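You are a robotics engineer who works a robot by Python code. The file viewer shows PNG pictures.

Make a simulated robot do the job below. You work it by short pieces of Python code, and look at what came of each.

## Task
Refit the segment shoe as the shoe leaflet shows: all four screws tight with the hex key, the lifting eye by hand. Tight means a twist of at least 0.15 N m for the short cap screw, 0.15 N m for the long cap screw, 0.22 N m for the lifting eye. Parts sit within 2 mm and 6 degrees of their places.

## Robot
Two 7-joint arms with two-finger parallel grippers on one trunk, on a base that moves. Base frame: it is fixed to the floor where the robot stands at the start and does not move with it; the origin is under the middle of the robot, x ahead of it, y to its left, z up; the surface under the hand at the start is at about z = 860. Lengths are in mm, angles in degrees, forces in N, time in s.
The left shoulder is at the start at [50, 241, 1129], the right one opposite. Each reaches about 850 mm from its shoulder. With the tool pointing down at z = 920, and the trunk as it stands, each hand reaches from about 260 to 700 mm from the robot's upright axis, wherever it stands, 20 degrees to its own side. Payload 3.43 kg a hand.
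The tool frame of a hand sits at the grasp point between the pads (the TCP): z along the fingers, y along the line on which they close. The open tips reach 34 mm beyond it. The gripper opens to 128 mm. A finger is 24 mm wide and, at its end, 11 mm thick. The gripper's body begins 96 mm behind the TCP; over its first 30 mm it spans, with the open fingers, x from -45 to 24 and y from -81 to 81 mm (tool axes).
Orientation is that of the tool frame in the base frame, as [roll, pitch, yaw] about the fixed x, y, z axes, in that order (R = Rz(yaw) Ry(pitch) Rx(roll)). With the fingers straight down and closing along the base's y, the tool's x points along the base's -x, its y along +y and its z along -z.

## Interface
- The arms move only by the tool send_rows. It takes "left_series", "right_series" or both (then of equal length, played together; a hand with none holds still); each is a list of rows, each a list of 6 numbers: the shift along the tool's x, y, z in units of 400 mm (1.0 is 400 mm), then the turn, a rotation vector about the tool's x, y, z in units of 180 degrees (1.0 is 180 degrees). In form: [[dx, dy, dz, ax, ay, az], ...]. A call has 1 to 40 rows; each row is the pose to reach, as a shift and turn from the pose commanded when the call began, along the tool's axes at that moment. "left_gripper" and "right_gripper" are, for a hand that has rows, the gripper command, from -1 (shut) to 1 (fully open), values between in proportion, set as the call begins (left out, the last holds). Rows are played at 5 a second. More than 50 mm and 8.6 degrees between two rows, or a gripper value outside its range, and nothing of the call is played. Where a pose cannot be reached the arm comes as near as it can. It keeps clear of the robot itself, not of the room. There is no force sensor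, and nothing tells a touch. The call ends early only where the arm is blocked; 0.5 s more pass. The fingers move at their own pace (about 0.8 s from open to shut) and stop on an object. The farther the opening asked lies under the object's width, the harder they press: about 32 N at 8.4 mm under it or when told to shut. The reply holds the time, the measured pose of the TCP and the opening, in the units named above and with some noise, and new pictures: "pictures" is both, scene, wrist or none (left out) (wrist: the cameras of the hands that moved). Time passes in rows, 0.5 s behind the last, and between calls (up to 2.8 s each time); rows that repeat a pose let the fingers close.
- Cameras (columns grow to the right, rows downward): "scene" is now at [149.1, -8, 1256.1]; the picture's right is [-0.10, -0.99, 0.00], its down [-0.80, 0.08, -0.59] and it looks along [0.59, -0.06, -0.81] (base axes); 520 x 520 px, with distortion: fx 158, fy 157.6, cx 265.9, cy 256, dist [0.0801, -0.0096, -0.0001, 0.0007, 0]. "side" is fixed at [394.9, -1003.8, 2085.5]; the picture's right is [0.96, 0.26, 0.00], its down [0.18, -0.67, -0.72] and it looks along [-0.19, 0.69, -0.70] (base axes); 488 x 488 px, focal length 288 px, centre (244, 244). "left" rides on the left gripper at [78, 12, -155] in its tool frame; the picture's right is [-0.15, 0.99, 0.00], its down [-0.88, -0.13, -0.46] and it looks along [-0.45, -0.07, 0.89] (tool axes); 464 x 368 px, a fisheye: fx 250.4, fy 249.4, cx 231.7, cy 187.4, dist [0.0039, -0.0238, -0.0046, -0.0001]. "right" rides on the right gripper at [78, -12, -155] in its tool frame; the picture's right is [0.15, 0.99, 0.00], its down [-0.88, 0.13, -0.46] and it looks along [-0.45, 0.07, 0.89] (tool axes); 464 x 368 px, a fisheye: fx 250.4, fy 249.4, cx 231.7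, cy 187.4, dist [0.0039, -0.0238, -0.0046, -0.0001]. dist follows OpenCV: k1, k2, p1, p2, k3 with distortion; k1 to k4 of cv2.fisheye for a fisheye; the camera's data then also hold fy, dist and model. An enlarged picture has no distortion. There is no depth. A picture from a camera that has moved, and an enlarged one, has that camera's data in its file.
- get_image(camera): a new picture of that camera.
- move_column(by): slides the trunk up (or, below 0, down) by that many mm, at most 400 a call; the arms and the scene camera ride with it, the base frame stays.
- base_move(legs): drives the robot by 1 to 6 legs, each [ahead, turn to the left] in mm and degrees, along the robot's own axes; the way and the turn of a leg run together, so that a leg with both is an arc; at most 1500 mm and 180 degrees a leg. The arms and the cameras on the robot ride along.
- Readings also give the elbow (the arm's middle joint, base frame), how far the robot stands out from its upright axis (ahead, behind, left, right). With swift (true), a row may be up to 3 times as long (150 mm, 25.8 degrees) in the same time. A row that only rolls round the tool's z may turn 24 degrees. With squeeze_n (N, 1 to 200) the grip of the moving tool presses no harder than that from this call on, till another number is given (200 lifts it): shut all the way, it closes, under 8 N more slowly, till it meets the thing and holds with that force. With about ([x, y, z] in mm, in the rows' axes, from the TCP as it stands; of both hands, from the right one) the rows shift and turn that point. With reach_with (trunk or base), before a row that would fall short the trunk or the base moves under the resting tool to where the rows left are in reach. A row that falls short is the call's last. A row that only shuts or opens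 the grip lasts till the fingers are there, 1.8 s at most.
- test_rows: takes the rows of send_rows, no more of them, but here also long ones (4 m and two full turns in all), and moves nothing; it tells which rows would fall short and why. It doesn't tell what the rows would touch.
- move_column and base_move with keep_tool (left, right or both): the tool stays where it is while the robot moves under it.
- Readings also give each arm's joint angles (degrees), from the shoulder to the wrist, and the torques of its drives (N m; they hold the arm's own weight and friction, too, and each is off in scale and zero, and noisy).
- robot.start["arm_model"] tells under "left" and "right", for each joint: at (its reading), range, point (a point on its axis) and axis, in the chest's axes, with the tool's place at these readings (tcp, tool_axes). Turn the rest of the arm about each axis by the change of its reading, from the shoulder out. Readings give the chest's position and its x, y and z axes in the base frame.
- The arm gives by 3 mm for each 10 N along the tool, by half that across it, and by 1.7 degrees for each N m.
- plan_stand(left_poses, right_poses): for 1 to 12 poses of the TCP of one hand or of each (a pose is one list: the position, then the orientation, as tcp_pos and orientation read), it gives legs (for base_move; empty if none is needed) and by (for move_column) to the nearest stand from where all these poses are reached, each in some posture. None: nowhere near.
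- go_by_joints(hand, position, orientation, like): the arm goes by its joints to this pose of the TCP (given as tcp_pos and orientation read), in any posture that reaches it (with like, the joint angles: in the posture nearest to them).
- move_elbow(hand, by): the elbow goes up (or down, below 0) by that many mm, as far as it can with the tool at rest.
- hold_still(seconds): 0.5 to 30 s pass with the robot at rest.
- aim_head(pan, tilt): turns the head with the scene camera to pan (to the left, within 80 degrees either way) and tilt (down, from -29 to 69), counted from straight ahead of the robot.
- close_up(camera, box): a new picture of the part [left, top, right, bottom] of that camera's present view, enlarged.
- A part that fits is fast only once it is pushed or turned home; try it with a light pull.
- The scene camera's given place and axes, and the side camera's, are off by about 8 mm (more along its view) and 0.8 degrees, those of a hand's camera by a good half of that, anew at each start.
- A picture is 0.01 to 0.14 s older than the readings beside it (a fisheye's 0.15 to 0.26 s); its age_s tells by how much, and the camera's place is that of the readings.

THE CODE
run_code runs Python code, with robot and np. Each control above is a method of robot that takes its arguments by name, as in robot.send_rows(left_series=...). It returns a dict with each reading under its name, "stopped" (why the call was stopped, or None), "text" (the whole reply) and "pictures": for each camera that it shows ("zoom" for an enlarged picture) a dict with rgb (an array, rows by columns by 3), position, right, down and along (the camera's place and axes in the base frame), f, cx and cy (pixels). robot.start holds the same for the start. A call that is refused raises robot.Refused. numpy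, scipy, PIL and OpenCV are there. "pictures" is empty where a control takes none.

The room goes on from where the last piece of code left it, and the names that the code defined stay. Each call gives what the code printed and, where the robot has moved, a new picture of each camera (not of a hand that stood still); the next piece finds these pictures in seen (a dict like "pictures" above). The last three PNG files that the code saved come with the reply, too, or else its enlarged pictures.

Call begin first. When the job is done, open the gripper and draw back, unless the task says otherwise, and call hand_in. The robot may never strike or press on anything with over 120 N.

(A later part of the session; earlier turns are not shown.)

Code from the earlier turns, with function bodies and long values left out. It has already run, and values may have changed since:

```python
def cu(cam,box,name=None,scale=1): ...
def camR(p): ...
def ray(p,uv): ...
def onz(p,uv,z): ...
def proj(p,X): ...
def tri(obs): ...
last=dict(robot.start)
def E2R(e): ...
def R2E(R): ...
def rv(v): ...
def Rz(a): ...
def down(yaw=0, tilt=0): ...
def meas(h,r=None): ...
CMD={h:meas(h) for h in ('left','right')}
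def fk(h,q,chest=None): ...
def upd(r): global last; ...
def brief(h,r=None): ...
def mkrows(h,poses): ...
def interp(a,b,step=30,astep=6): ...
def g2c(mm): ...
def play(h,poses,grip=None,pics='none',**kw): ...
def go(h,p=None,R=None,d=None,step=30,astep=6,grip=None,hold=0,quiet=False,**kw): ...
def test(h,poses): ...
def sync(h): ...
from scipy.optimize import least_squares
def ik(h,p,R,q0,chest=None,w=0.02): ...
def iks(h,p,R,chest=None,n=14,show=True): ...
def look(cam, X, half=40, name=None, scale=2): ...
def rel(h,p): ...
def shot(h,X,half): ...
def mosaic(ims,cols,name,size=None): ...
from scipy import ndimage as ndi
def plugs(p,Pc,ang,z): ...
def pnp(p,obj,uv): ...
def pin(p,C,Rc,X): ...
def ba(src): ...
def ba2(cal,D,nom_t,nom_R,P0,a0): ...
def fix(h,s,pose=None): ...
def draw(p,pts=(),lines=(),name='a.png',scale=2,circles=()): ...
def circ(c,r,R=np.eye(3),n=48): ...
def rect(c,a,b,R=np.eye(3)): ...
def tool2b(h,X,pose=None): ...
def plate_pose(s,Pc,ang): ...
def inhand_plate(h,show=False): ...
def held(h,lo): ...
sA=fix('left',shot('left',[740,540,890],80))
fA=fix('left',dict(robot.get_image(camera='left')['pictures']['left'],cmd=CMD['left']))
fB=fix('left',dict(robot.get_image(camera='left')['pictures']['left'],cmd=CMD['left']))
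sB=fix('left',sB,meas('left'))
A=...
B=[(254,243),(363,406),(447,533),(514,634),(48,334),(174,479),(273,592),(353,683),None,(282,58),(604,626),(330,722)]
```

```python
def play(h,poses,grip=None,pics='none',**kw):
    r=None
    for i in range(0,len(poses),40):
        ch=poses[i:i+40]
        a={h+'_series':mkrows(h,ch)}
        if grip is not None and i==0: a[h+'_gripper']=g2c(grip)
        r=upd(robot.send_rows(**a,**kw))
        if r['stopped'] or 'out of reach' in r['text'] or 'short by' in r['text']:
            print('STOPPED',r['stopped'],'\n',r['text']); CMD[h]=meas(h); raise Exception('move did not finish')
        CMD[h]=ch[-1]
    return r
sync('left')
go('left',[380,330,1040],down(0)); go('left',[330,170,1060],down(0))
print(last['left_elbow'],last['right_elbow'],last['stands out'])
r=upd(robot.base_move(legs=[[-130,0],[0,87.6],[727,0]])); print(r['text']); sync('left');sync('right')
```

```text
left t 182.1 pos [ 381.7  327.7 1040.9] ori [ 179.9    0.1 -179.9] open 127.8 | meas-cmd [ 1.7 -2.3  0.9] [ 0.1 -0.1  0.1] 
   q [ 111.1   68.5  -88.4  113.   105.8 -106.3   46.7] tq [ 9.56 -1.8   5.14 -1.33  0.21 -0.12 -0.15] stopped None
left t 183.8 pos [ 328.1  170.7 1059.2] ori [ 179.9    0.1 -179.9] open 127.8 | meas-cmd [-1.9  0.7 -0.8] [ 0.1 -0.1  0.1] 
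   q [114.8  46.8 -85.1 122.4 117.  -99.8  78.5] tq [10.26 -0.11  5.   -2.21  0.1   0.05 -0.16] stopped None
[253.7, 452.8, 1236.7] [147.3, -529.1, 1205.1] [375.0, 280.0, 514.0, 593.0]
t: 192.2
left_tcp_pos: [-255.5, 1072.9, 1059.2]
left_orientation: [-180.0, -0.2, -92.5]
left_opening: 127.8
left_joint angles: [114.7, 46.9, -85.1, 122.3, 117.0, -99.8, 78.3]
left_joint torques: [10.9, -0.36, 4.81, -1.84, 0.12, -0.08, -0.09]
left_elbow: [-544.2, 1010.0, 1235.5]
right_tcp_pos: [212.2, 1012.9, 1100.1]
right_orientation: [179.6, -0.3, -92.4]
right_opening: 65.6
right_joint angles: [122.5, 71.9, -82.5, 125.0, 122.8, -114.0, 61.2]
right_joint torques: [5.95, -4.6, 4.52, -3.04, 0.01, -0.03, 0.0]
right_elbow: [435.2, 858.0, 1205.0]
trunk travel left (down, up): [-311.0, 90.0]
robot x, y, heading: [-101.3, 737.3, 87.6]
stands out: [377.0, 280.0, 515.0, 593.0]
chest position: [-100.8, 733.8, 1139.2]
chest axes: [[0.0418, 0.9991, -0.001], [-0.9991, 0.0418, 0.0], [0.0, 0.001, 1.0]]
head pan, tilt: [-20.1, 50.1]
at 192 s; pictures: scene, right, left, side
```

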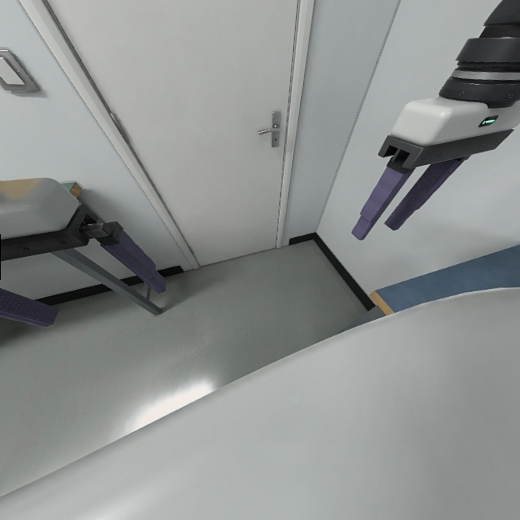

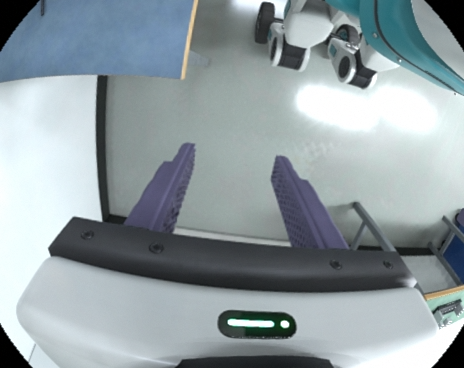

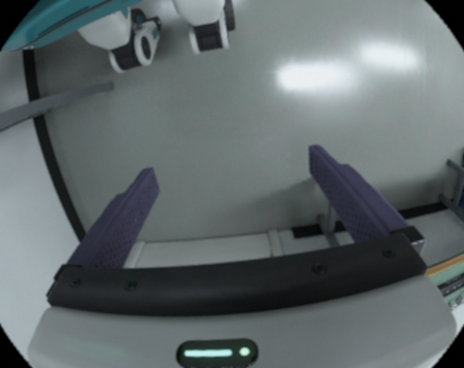

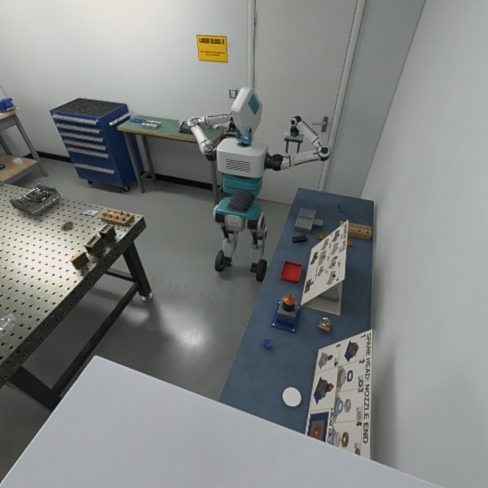

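```python
r=upd(robot.base_move(legs=[[0,-119.6],[100,0]])); print(r['text']); sync('left');sync('right')
print(robot.plan_stand(left_poses=[[782,543,930,180,10,180],[372,610,930,180,0,180],[655,410,895,180,0,180]])['text'])
r=upd(robot.aim_head(pan=35,tilt=45))
```

```text
t: 198.7
left_tcp_pos: [350.9, 646.4, 1059.4]
left_orientation: [-179.9, 0.0, 147.2]
left_opening: 127.8
left_joint angles: [114.7, 46.9, -85.0, 122.3, 117.0, -99.8, 78.3]
left_joint torques: [10.95, -0.09, 4.82, -2.12, 0.12, -0.1, -0.14]
left_elbow: [442.1, 928.4, 1238.3]
right_tcp_pos: [65.9, 270.7, 1099.5]
right_orientation: [179.7, -0.2, 147.5]
right_opening: 65.6
right_joint angles: [122.4, 71.9, -82.4, 125.0, 122.7, -114.0, 61.2]
right_joint torques: [6.08, -4.66, 4.41, -3.06, 0.0, -0.04, -0.03]
right_elbow: [-180.5, 154.9, 1203.8]
trunk travel left (down, up): [-311.0, 90.0]
robot x, y, heading: [-17.0, 678.5, -32.3]
stands out: [376.0, 280.0, 515.0, 593.0]
chest position: [-18.7, 681.4, 1139.8]
chest axes: [[0.844, -0.5363, -0.0004], [0.5363, 0.844, 0.0], [0.0003, -0.0002, 1.0]]
head pan, tilt: [-20.1, 50.1]
legs: [[0.0, -45.0], [318.2, 0.0], [0.0, 15.0]]
by: -100.0
at 200 s; pictures: scene, right, left, side
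```

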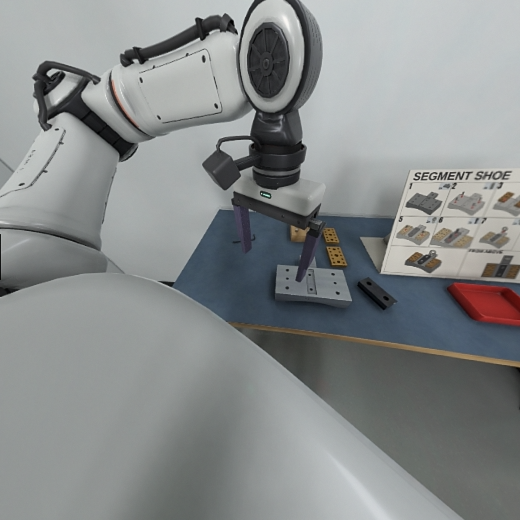

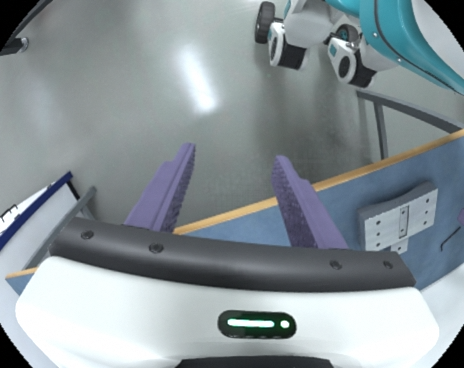

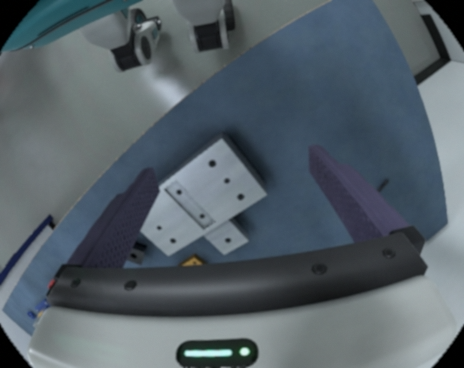

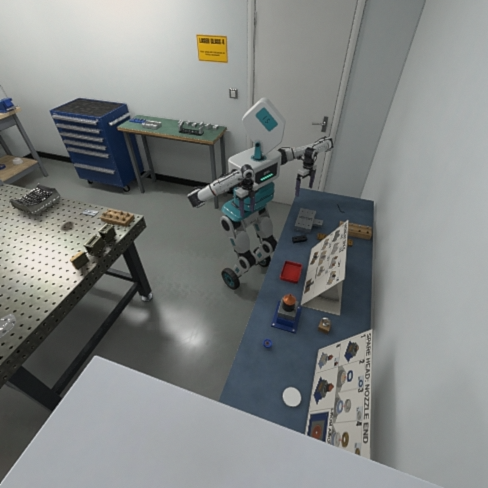

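```python
print('foot',onz(seen['right'],(357,93),0),'edge',onz(seen['left'],[(140,140),(220,65),(320,5)],859))
p=cu('side',[190,150,320,300],'a.png',2)
t0=last['t']
r=upd(robot.base_move(legs=[[100,0]])); print(r['text'],r['t']-t0); sync('left');sync('right')
```

```text
foot [336.77 889.78   0.  ] edge [[276.06 525.4  859.  ]
 [277.91 689.49 859.  ]
 [293.96 861.97 859.  ]]
t: 201.8
left_tcp_pos: [435.6, 593.1, 1058.8]
left_orientation: [-179.9, 0.0, 147.2]
left_opening: 127.8
left_joint angles: [114.7, 46.9, -85.0, 122.3, 117.0, -99.8, 78.3]
left_joint torques: [11.05, 0.07, 4.9, -2.1, 0.13, -0.08, -0.11]
left_elbow: [524.0, 873.9, 1235.3]
right_tcp_pos: [149.1, 216.7, 1100.1]
right_orientation: [179.7, -0.2, 147.5]
right_opening: 65.6
right_joint angles: [122.4, 71.9, -82.4, 125.0, 122.7, -114.0, 61.2]
right_joint torques: [6.12, -4.51, 4.48, -3.14, 0.0, -0.04, -0.01]
right_elbow: [-96.6, 100.9, 1202.2]
trunk travel left (down, up): [-311.0, 90.0]
robot x, y, heading: [67.5, 631.6, -32.4]
stands out: [376.0, 280.0, 515.0, 593.0]
chest position: [66.6, 627.8, 1139.2]
chest axes: [[0.844, -0.5363, -0.0003], [0.5363, 0.844, 0.0], [0.0002, -0.0002, 1.0]]
head pan, tilt: [34.9, 45.1] 1.5
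at 202 s; pictures: scene, right, left, side, a.png
```

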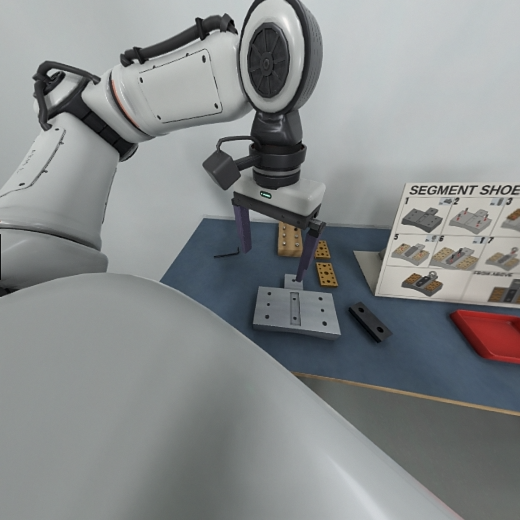

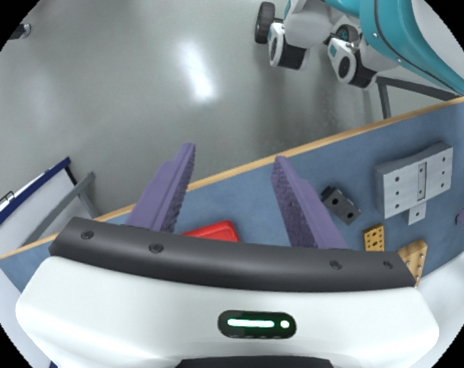

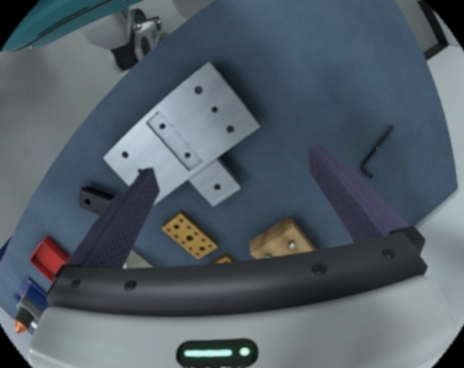

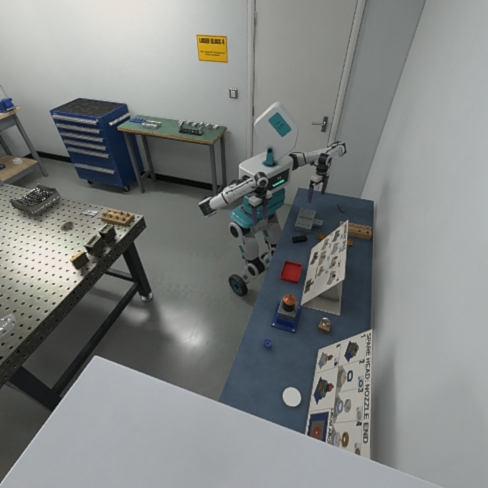

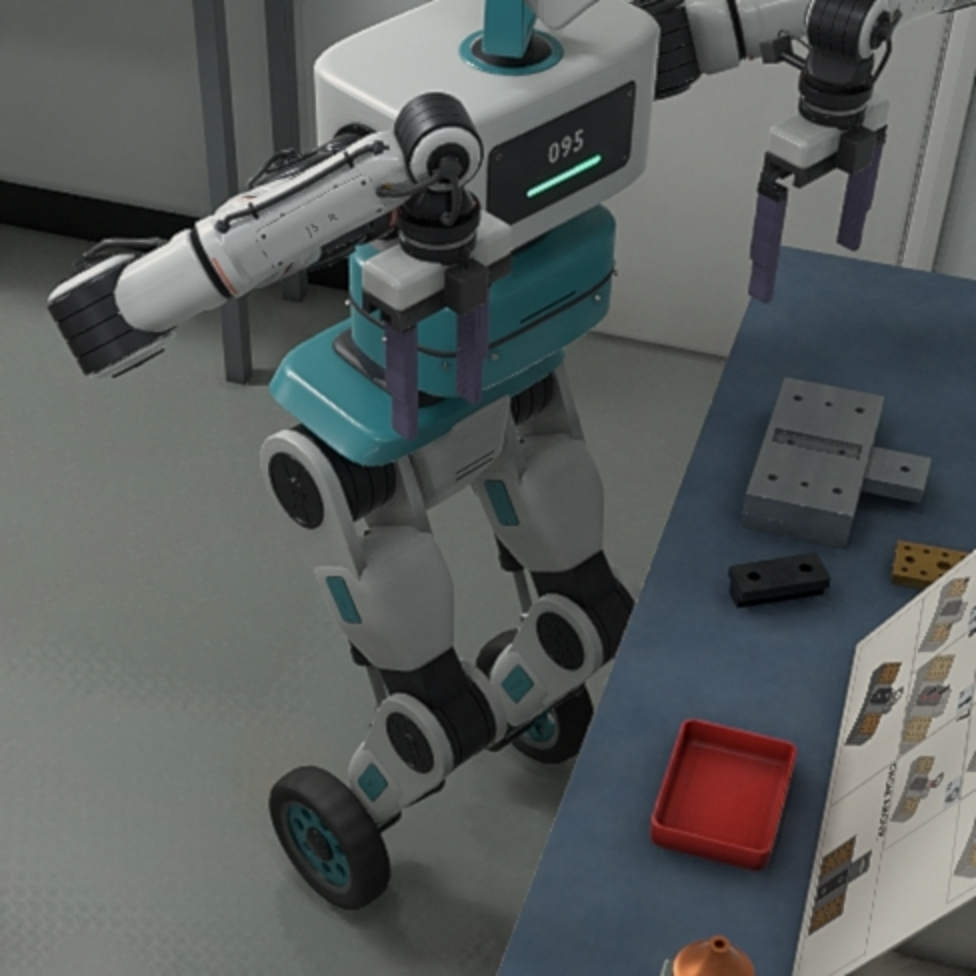

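```python
r=upd(robot.aim_head(pan=22,tilt=48))
shoeV=[]
for P,y in [((440,560,1010),0),((430,540,975),-45),((430,520,975),-90)]:
    go('left',P,down(y),hold=3)
    shoeV.append(fix('left',shot('left',[425,530,900],125)))
for s,n in zip(shoeV,'abc'): draw(s,name=n+'.png')
```

```text
left t 204.8 pos [ 439.9  559.  1010.2] ori [180.   -0.2 180. ] open 127.8 | meas-cmd [-0.1 -1.   0.2] [0.  0.2 0. ] 
   q [111.5  42.  -92.2 120.9 110.1 -92.3 111.4] tq [11.19  0.34  5.26 -1.53  0.13 -0.05 -0.15] stopped None
left t 207.1 pos [430.2 539.4 975.6] ori [179.8  -0.3 135.4] open 127.8 | meas-cmd [ 0.2 -0.6  0.6] [0.35 0.07 0.4 ] 
   q [104.3  37.7 -91.2 120.8 103.8 -91.   70.8] tq [12.42  0.61  5.36 -1.02  0.1  -0.07 -0.06] stopped None
left t 209.4 pos [430.  520.5 974.9] ori [-179.8   -0.3   90.3] open 127.8 | meas-cmd [ 0.   0.5 -0.1] [0.3 0.2 0.3] 
   q [102.1  34.2 -89.2 117.1 102.7 -92.4  25.9] tq [12.68  0.86  5.54 -0.94  0.07 -0.08 -0.03] stopped None
at 209 s; pictures: scene, left, side, a.png, b.png, c.png
```

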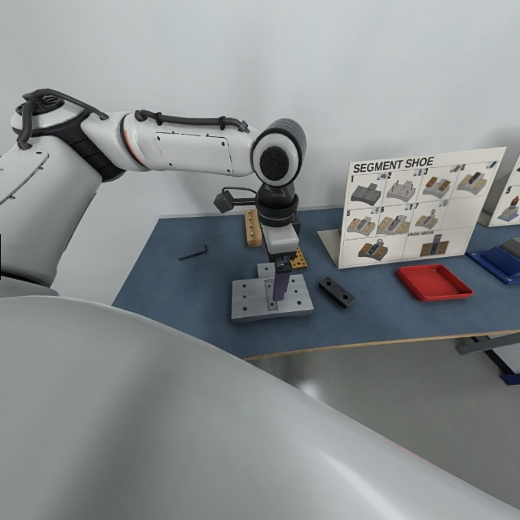

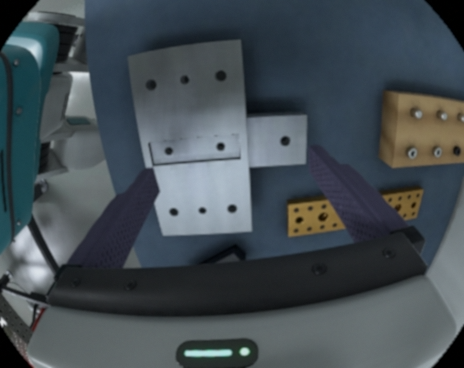

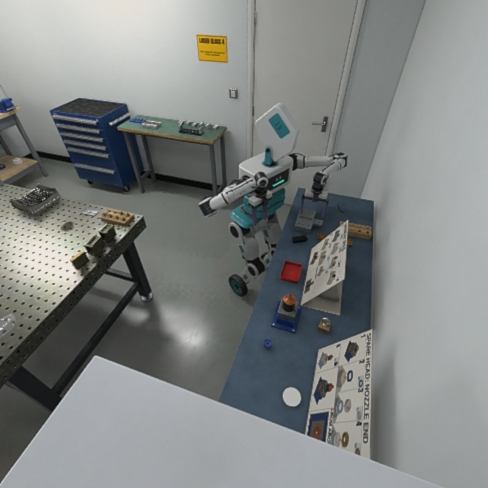

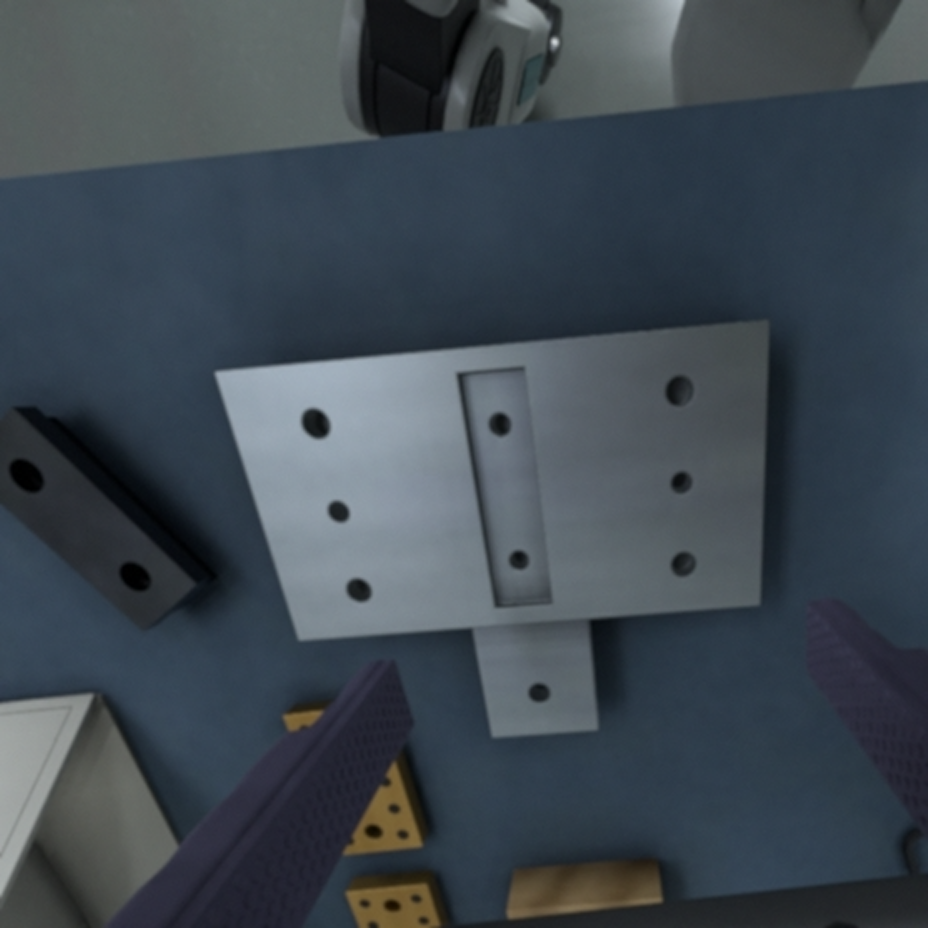

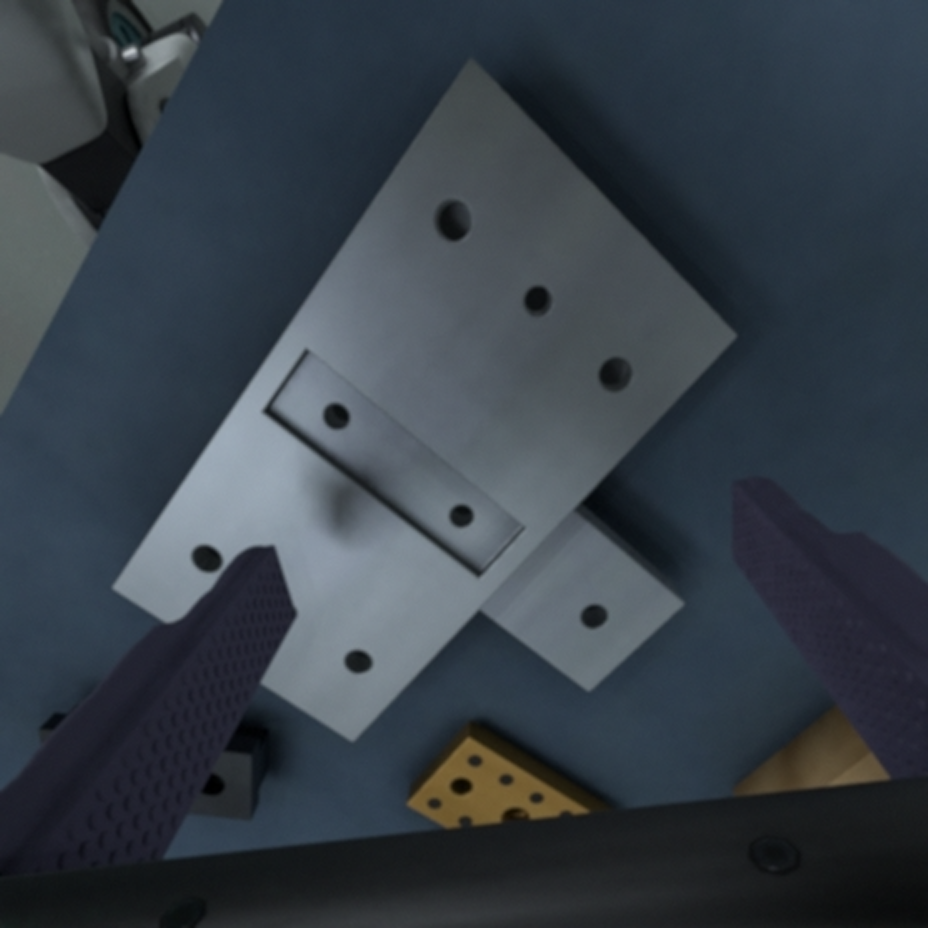

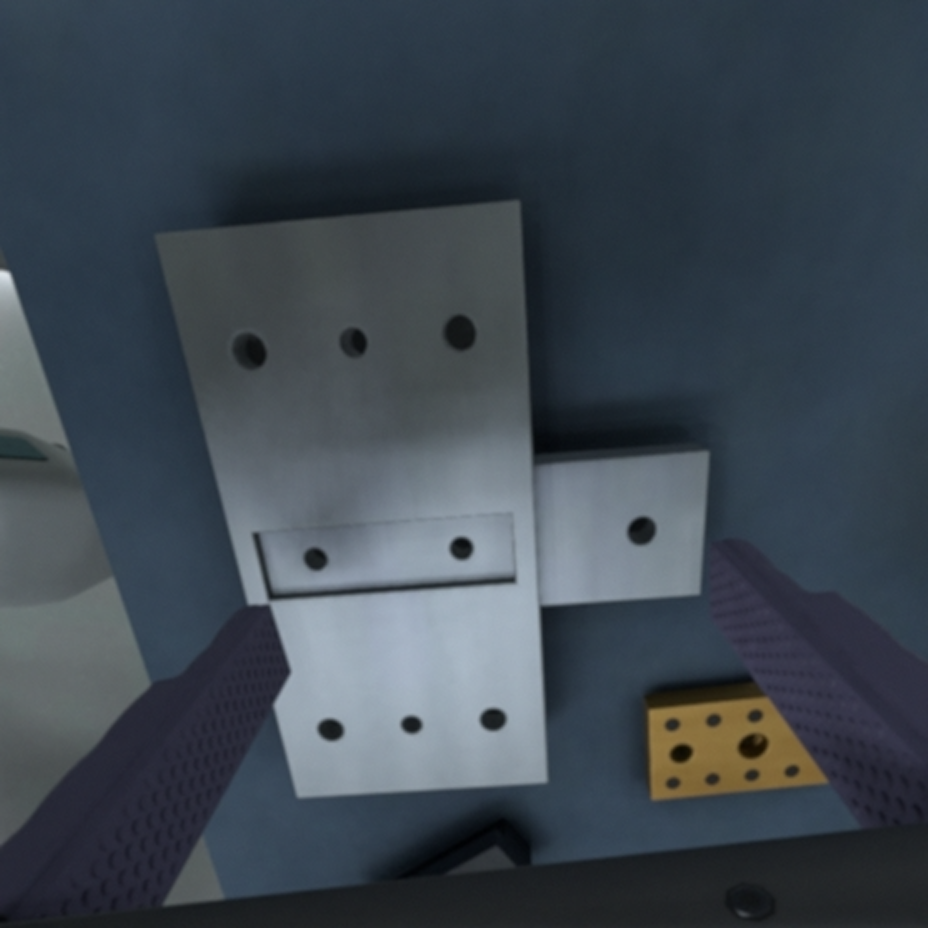

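```python
obs={'RF':[(315,423),(206,558),(331,730)],'RM':[(339,511),None,(412,725)],'RB':[(359,590),(358,662),(493,719)],
'LF':[(680,391),(454,220),(250,351)],'LM':[(682,482),(538,300),(354,342)],'LB':[(684,564),(616,374),(460,332)],
'KF':[(500,424),(337,416),(316,559)],'KB':[(519,560),(461,516),(461,548)],'E':[(539,692),(594,616),(642,530)],
'cRF':[(215,371),(111,587),(297,798)],'cRB':[(299,640),(353,742),(548,782)],'cLF':[(770,320),(472,57),(155,234)],'cLB':[(761,605),(738,336),(520,200)],
'sRF':[(457,373),(263,411),(268,599)],'sRB':[(494,607),(479,576),(517,582)],'sLF':[(525,366),(305,349),(253,532)],'sLB':[(552,603),(525,527),(514,513)],
'tR':[(492,738),(589,692),(700,595)],'tL':[(599,730),(685,603),(710,450)]}
SH={}
for k,v in obs.items():
    X,e=tri([(s,(np.array(u)+0.5)/2-0.5) for s,u in zip(shoeV,v) if u]); SH[k]=X; print(k,X,np.abs(e).max().round(2))
c0=np.mean([SH[k] for k in ('RF','RB','LF','LB')],0); d=SH['LF']+SH['LB']-SH['RF']-SH['RB']; a0=np.degrees(np.arctan2(d[1],d[0]))-90
print(c0,a0)
for k in SH: print(k,(SH[k]-c0)@Rz(a0))
```

```text
RF [359.83 462.9  903.65] 0.4
RM [391.67 461.95 904.53] 0.38
RB [423.21 460.71 904.93] 0.17
LF [366.55 597.87 902.08] 0.95
LM [398.12 596.37 901.76] 0.77
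LB [430.09 594.95 901.92] 0.62
KF [369.18 530.01 897.88] 0.67
KB [420.46 527.84 899.24] 0.25
E [483.89 524.67 893.35] 0.4
cRF [339.08 433.82 905.72] 0.52
cRB [441.45 428.41 904.94] 0.32
cLF [348.49 630.47 901.96] 1.2
cLB [451.17 625.46 903.07] 1.01
sRF [350.53 519.05 903.47] 0.43
sRB [438.43 513.91 900.83] 0.54
sLF [351.48 543.11 902.38] 0.23
sLB [439.95 538.36 900.35] 0.52
tR [503.71 498.68 895.93] 0.26
tL [506.47 549.76 894.67] 0.53
[394.92 529.11 903.15] -2.892104251583021
RF [-31.7  -67.89   0.51]
RM [  0.15 -67.24   1.38]
RB [ 31.7  -66.89   1.78]
LF [-31.8   67.24  -1.07]
LM [-0.2  67.33 -1.39]
LB [31.8  67.53 -1.23]
KF [-25.75  -0.4   -5.27]
KB [25.57  0.02 -3.91]
E [89.08  0.05 -9.8 ]
cRF [-50.96 -97.98   2.58]
cRB [ 51.55 -98.23   1.8 ]
cLF [-51.48  98.89  -1.19]
cLB [51.32 99.07 -0.08]
sRF [-43.82 -12.29   0.32]
sRB [ 44.22 -12.99  -2.31]
sLF [-44.09  11.79  -0.77]
sLB [44.51 11.51 -2.8 ]
tR [110.19 -24.9   -7.22]
tL [110.37  26.26  -8.47]
at 209 s; pictures: none, as the robot has not moved
```

```python
go('left',[400,470,960],down(-30),grip=60,hold=3)
s1=fix('left',shot('left',SH['RM'],45)); _=draw(s1,name='a.png')
go('left',[560,540,985],down(0,-10))
go('left',[645,545,960],down(0,-10),hold=3)
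s2=fix('left',shot('left',[655,525,900],48)); _=draw(s2,name='b.png')
```

```text
left t 212.1 pos [399.7 468.5 959.8] ori [179.9   0.1 150.2] open 59.7 | meas-cmd [-0.3 -1.5 -0.2] [ 0.04 -0.14  0.2 ] 
   q [103.9  23.1 -93.8 111.6 102.4 -87.1  90.4] tq [12.72  1.49  5.82 -0.88  0.08 -0.05 -0.17] stopped None
left t 214.0 pos [560.5 538.1 985. ] ori [ 179.9   10.  -179.8] open 59.7 | meas-cmd [ 0.5 -1.9  0. ] [0.1  0.   0.22] 
   q [107.8  41.4 -97.8 107.1  93.9 -91.3  97.3] tq [13.96  0.24  6.06 -1.11 -0.26  0.01 -0.06] stopped None
left t 215.2 pos [646.3 543.7 960.3] ori [ 180.    10.  -179.9] open 59.7 | meas-cmd [ 1.3 -1.3  0.3] [-0.   0.   0.1] 
   q [ 104.4   41.5 -100.6   91.5   90.8  -87.3   81.8] tq [15.37  0.33  5.87 -0.75 -0.25  0.01 -0.04] stopped None
at 215 s; pictures: scene, left, side, a.png, b.png
```

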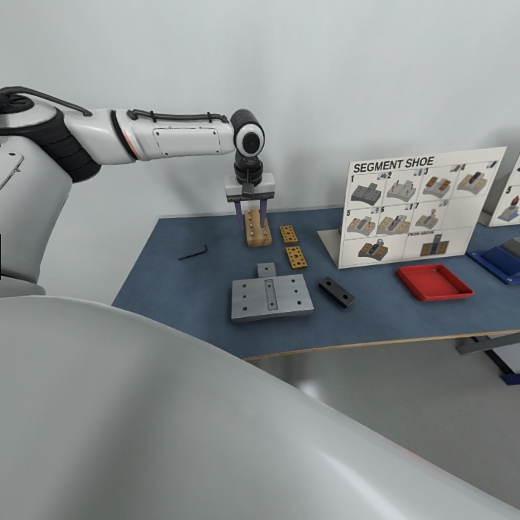

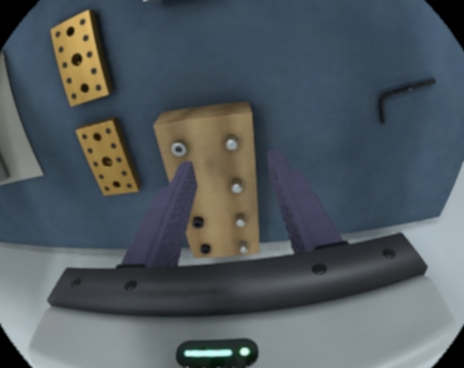

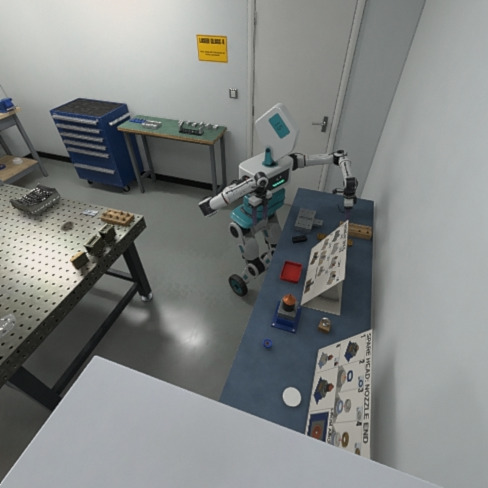

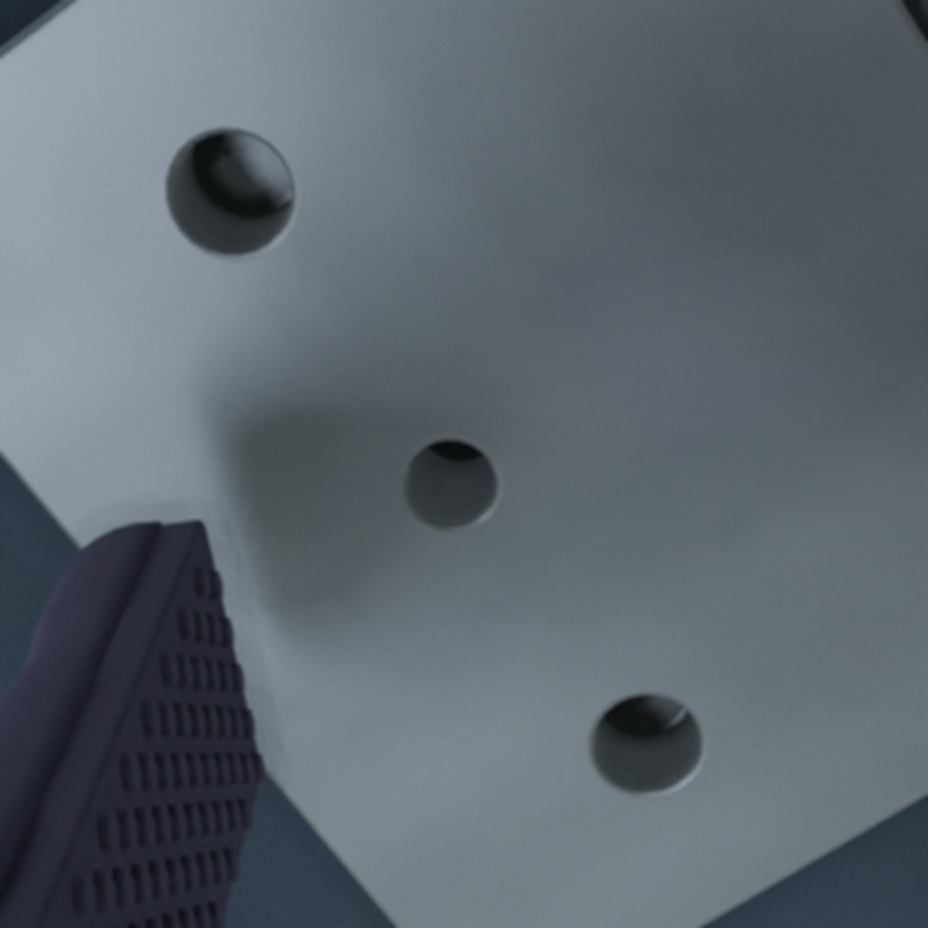

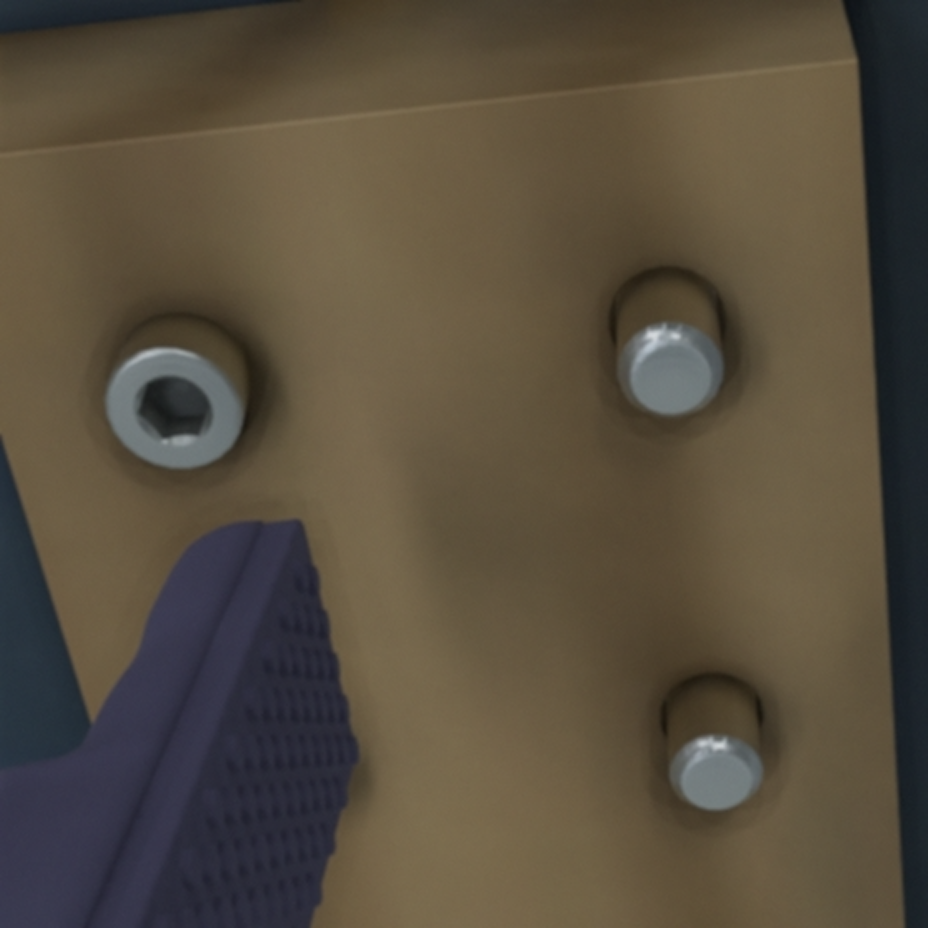

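```python
def gray(p): return p['rgb'].astype(float).mean(2)
def fitcirc(p,c,r,pol=1,search=1.5,Rp=np.eye(3),fixr=False,ang=(0,360),it=4,img=None,n=72,verbose=False):
    # circle in plane through c with axes Rp; pol=+1: brighter outside
    g=ndi.gaussian_filter(gray(p) if img is None else img,0.7); c=np.array(c,float).copy()
    a=np.radians(np.linspace(ang[0],ang[1],n,endpoint=False)); U=np.c_[np.cos(a),np.sin(a)]
    for k in range(it):
        sr=search if k<2 else min(search,0.6)
        t=np.arange(-sr,sr+1e-6,0.04)
        L=U[:,None,:]*(r+t)[None,:,None]
        uv=proj(p,c+L.reshape(-1,2)@Rp[:,:2].T)
        v=ndi.map_coordinates(g,[uv[:,1],uv[:,0]],order=1,mode='nearest').reshape(n,-1)
        dv=ndi.gaussian_filter1d(v,2,axis=1,order=1,mode='nearest'); dv=dv*pol if pol else np.abs(dv)
        j=dv.argmax(1); w=dv.max(1); ok=(j>0)&(j<len(t)-1)&(w>0.15*np.percentile(w,80))
        P=U[ok]*(r+t[j[ok]])[:,None]
        f=lambda x: np.linalg.norm(P-x[:2],axis=1)-(r if fixr else x[2])
        o=least_squares(f,[0,0,r],loss='cauchy',f_scale=0.1)
        c=c+Rp[:,:2]@o.x[:2]; r=r if fixr else o.x[2]
    q=(np.abs(o.fun)<0.15).sum()/n
    if verbose: print('circle',c,'r %.2f inl %.2f'%(r,q))
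    return c,r,q
SM={'RF':(-32,-68,0,5.4),'RM':(0,-68,0,4.3),'RB':(32,-68,0,5.4),'LF':(-32,68,0,5.4),'LM':(0,68,0,4.3),'LB':(32,68,0,5.4),'KF':(-26,0,-5,4.3),'KB':(26,0,-5,4.3),'E':(90,0,-10,5.3)}
shoe=np.array([394.9,529.1,901.5,-2.9])
def shoe_pt(k,sh=None):
    sh=shoe if sh is None else sh
    l=SM[k][:3] if isinstance(k,str) else k
    return sh[:3]+Rz(sh[3])@np.array(l,float)
def fit_shoe(p,keys,sh=None,search=2.5,freez=True,show=None,M=None):
    sh=(shoe if sh is None else sh).copy(); M=M or SM; uv={}
    H,W=p['rgb'].shape[:2]
    for k in keys:
        c0=shoe_pt(M[k][:3],sh); u=proj(p,c0)
        if not(12<u[0]<W-12 and 12<u[1]<H-12): continue
        c,r,q=fitcirc(p,c0,M[k][3],M[k][4] if len(M[k])>4 else 1,search)
        if q>0.45: uv[k]=(proj(p,c),r,q)
    f=lambda x: np.r_[np.concatenate([proj(p,shoe_pt(M[k][:3],x))-uv[k][0] for k in uv]),(x[2]-sh[2])*(0.02 if freez else 100),(x[3]-sh[3])*0.02]
    o=least_squares(f,sh); print('shoe',o.x,'rms %.2f'%o.fun.std(),{k:(round(float(v[1]),2),round(float(v[2]),2)) for k,v in uv.items()})
    if show: draw(p,lines=[circ(shoe_pt(M[k][:3],o.x),M[k][3]) for k in uv],name=show)
    return o.x
for s in shoeV: fit_shoe(s,SM)
fit_shoe(s1,['RF','RM','RB'],show='a.png')
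L=[]
for uv,z,r in [((669,378),904,4),((715,779),904,4),((176,408),902,6.3)]:
    c,r,q=fitcirc(s2,onz(s2,np.array(uv)/2,z),r,-1,0.6,verbose=True); L.append(circ(c,r))
_=draw(s2,lines=L,name='b.png')
```

```text
shoe [395.05 528.35 900.82  -2.54] rms 0.09 {'RF': (5.0, 0.65), 'RM': (3.88, 0.58), 'RB': (4.82, 0.51), 'LF': (4.98, 0.75), 'LM': (3.82, 0.61), 'LB': (4.85, 0.69), 'KF': (3.9, 0.6), 'KB': (3.77, 0.53), 'E': (4.66, 0.49)}
shoe [395.06 528.51 901.87  -2.85] rms 0.13 {'RF': (5.03, 0.72), 'RB': (4.88, 0.64), 'LF': (4.95, 0.72), 'LM': (3.9, 0.56), 'LB': (4.93, 0.71), 'KF': (4.06, 0.78), 'KB': (3.91, 0.62), 'E': (4.82, 0.58)}
shoe [394.34 528.08 901.48  -2.86] rms 0.19 {'RF': (4.93, 0.56), 'RM': (3.85, 0.64), 'LF': (4.94, 0.76), 'LM': (4.01, 0.76), 'LB': (4.64, 0.68), 'KF': (4.01, 0.74), 'KB': (3.93, 0.71), 'E': (4.89, 0.71)}
shoe [393.55 528.69 901.83  -2.68] rms 0.25 {'RF': (5.48, 0.85), 'RM': (4.15, 0.79), 'RB': (5.22, 0.79)}
circle [640.64 547.22 904.  ] r 3.85 inl 0.78
circle [688.71 546.18 904.  ] r 3.85 inl 0.83
circle [638.77 499.87 902.  ] r 6.40 inl 0.83
at 215 s; pictures: a.png, b.png
```

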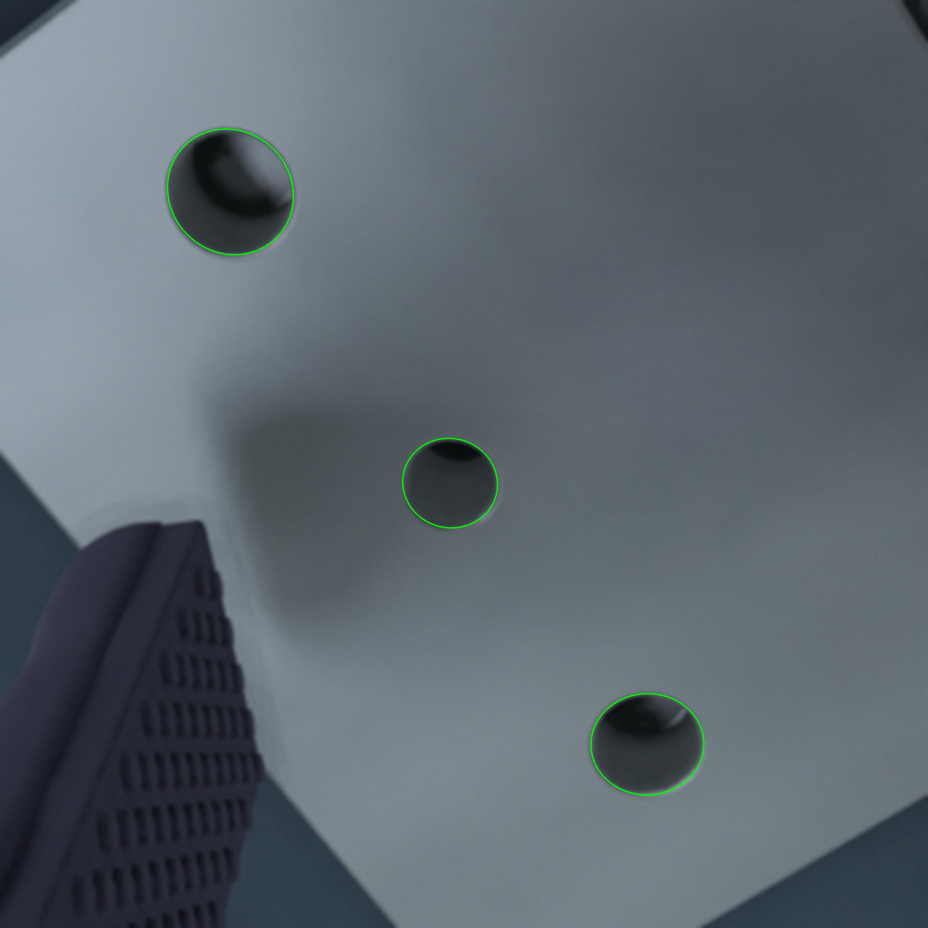

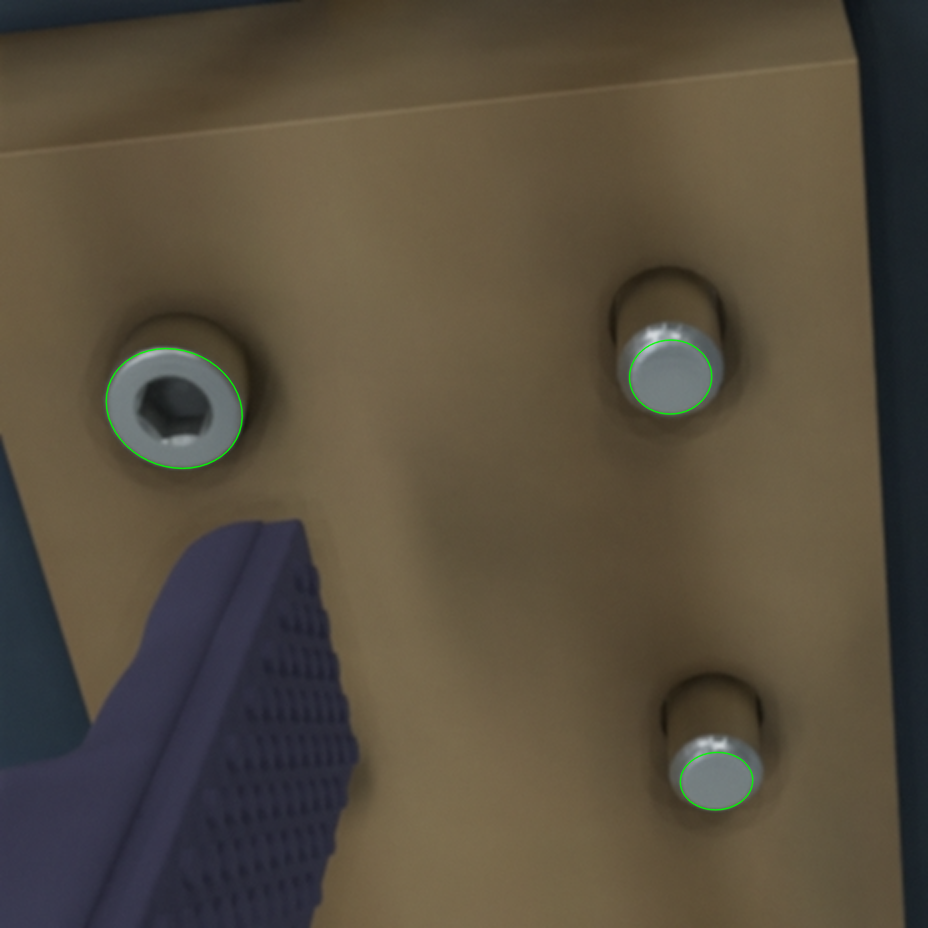

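```python
rv_=[s2]
go('left',[650,540,960],down(-80,0),hold=3); rv_.append(fix('left',shot('left',[650,525,900],55)))
go('left',[640,540,960],down(-20,-25),hold=3); rv_.append(fix('left',shot('left',[650,525,900],55)))
def tri_circ(views,c,r,pol,search=1.2,**kw):
    ob=[]
    for s in views:
        cc,rr,q=fitcirc(s,c,r,pol,search,**kw)
        print('   ',cc,round(rr,2),round(q,2)); ob.append((s,proj(s,cc)))
    X,e=tri(ob); print('tri',X,np.round(e,1).ravel()); return X
p1=tri_circ(rv_,[640.6,547.2,904],3.85,-1,0.9)
q1=tri_circ(rv_,[638.8,499.9,902],6.4,-1)
draw(rv_[1],name='a.png',lines=[circ(p1,3.85),circ(p1-[0,0,10],5.5),circ(q1,6.4),circ(q1-[0,0,8],6.5)]);_=draw(rv_[2],name='b.png',lines=[circ(p1,3.85),circ(p1-[0,0,10],5.5),circ(q1,6.4),circ(q1-[0,0,8],6.5)])
```

```text
left t 218.7 pos [649.9 539.7 959. ] ori [-179.9    0.   100.2] open 59.7 | meas-cmd [-0.1 -0.3 -1. ] [-0.02  0.1   0.2 ] 
   q [101.6  38.6 -97.8  79.7  99.  -91.2  -6.9] tq [15.3   0.46  5.84 -0.54  0.   -0.04 -0.04] stopped None
left t 221.6 pos [640.2 540.7 960.8] ori [-179.9   24.8  160.3] open 59.7 | meas-cmd [0.2 0.7 0.8] [-0.02  0.22  0.26] 
   q [102.4  48.7 -99.  108.8  74.1 -80.4  74.5] tq [13.48 -0.39  6.12 -0.88 -0.38  0.06 -0.18] stopped None
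    [640.64 547.22 904.  ] 3.85 0.78
    [641.57 546.42 904.  ] 3.14 0.94
    [641.27 545.8  904.  ] 4.94 0.75
tri [641.19 546.47 903.89] [-3.6  2.8 -1.7 -0.5  2.7 -1.8]
    [638.77 499.87 902.  ] 6.4 0.83
    [640.69 499.49 902.  ] 6.1 0.68
    [639.84 498.27 902.  ] 6.42 0.82
tri [640.18 498.7  900.85] [-3.2  4.3 -2.   0.4  2.8 -3.3]
at 222 s; pictures: scene, left, side, a.png, b.png
```

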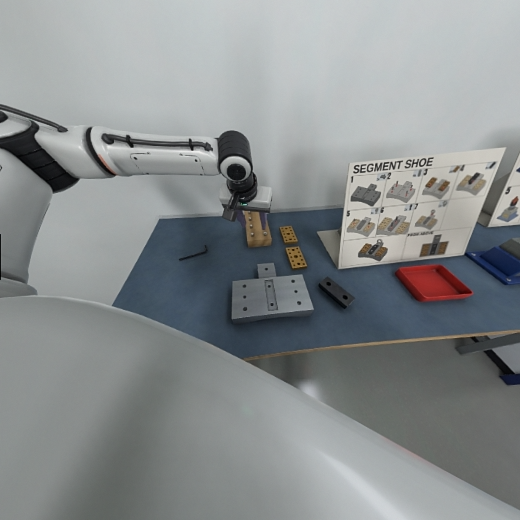

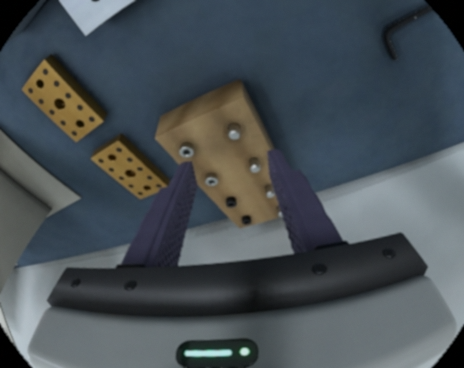

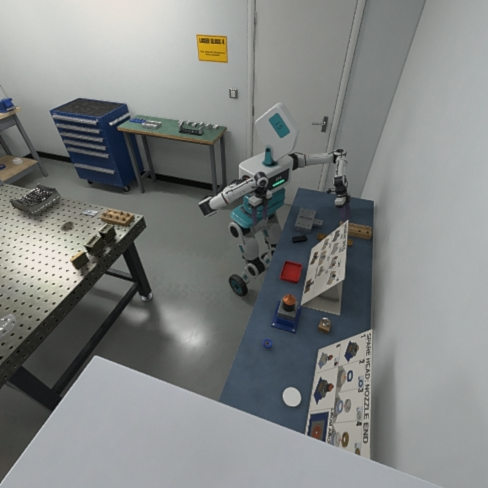

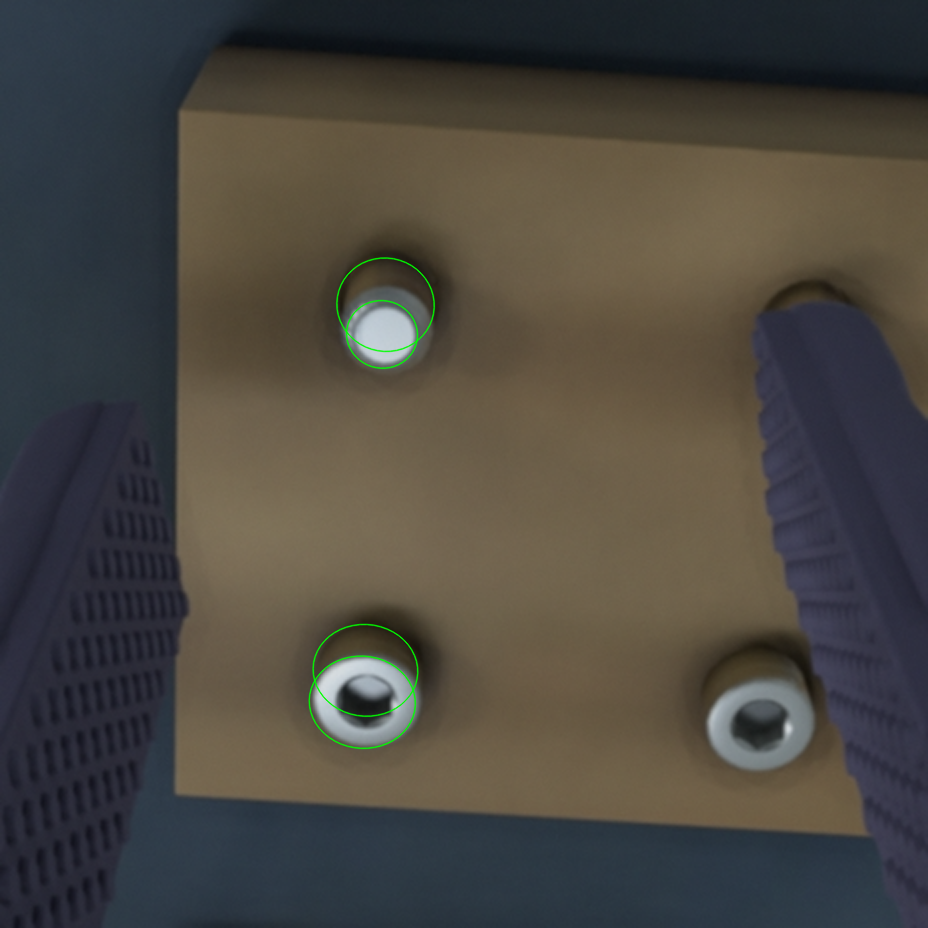

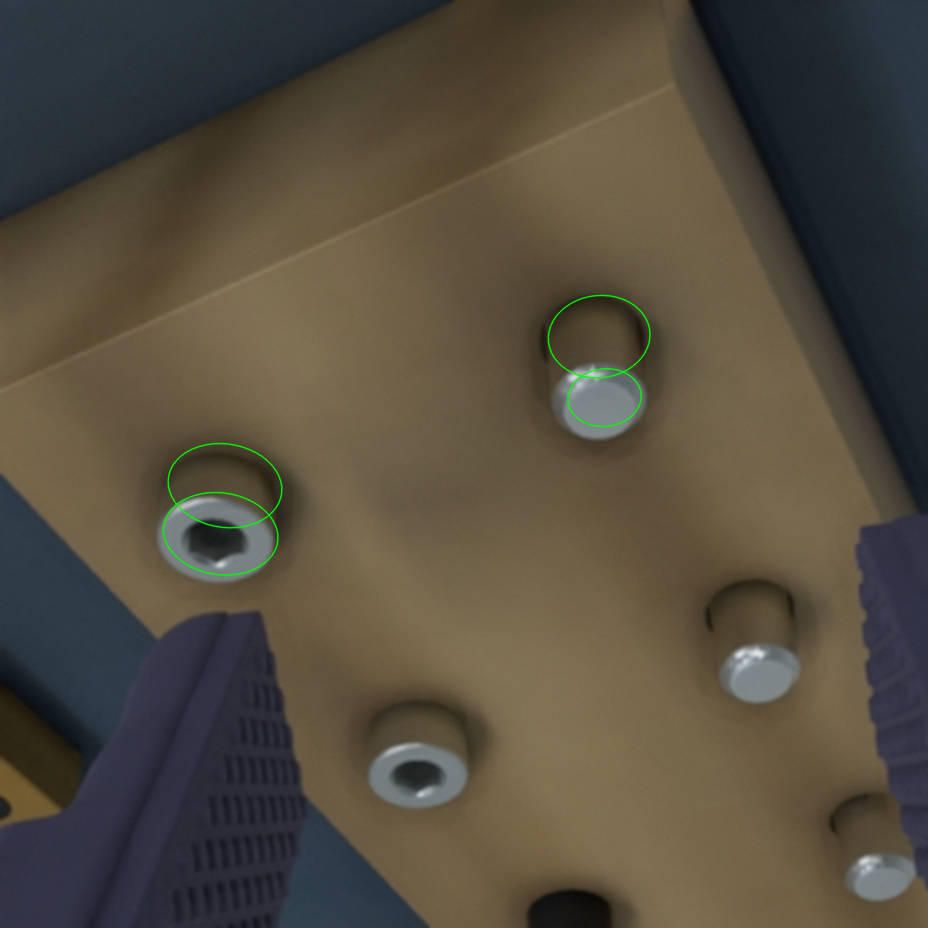

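```python
def b2tool(h,X,pose=None):
    tp,tR=pose or CMD[h]; return (np.array(X,float)-tp)@tR
def tip_to(h,X,R,off=(0,0,34),**kw):
    # put tool point off at X with orientation R
    return go(h,np.array(X,float)-R@np.array(off,float),R,**kw)
Rg=down(-10,0)
tip_to('left',[641,546.5,915],Rg,grip=28,hold=2)
tip_to('left',[641,546.5,900],Rg,step=5,hold=3)
s=fix('left',shot('left',[641,546.5,900],39))
c,r,q=fitcirc(s,[641,546.5,904],3.85,-1,0.9,verbose=True)
_=draw(s,lines=[circ(c,r),circ(c-[0,0,1.15],5),circ(c-[0,0,10],5.5)]); print(b2tool('left',c))
```

```text
left t 223.2 pos [640.7 547.7 948.7] ori [-180.     0.   169.9] open 27.9 | meas-cmd [-0.3  1.2 -0.3] [-0.   0.  -0.1] 
   q [ 99.3  41.  -96.3  84.1  97.  -90.5  65.2] tq [15.16  0.47  5.99 -0.38 -0.03  0.03 -0.03] stopped None
left t 224.4 pos [640.6 547.1 934.5] ori [-180.     0.1  169.9] open 27.9 | meas-cmd [-0.4  0.6  0.5] [-0.02 -0.1  -0.1 ] 
   q [ 97.8  41.1 -96.7  84.3  95.9 -89.   65.3] tq [14.91  0.29  5.9  -0.68  0.1  -0.1  -0.11] stopped None
circle [641.54 545.96 904.  ] r 3.83 inl 0.78
[-0.63 -0.44 30.  ]
at 224 s; pictures: scene, left, side, a.png
```

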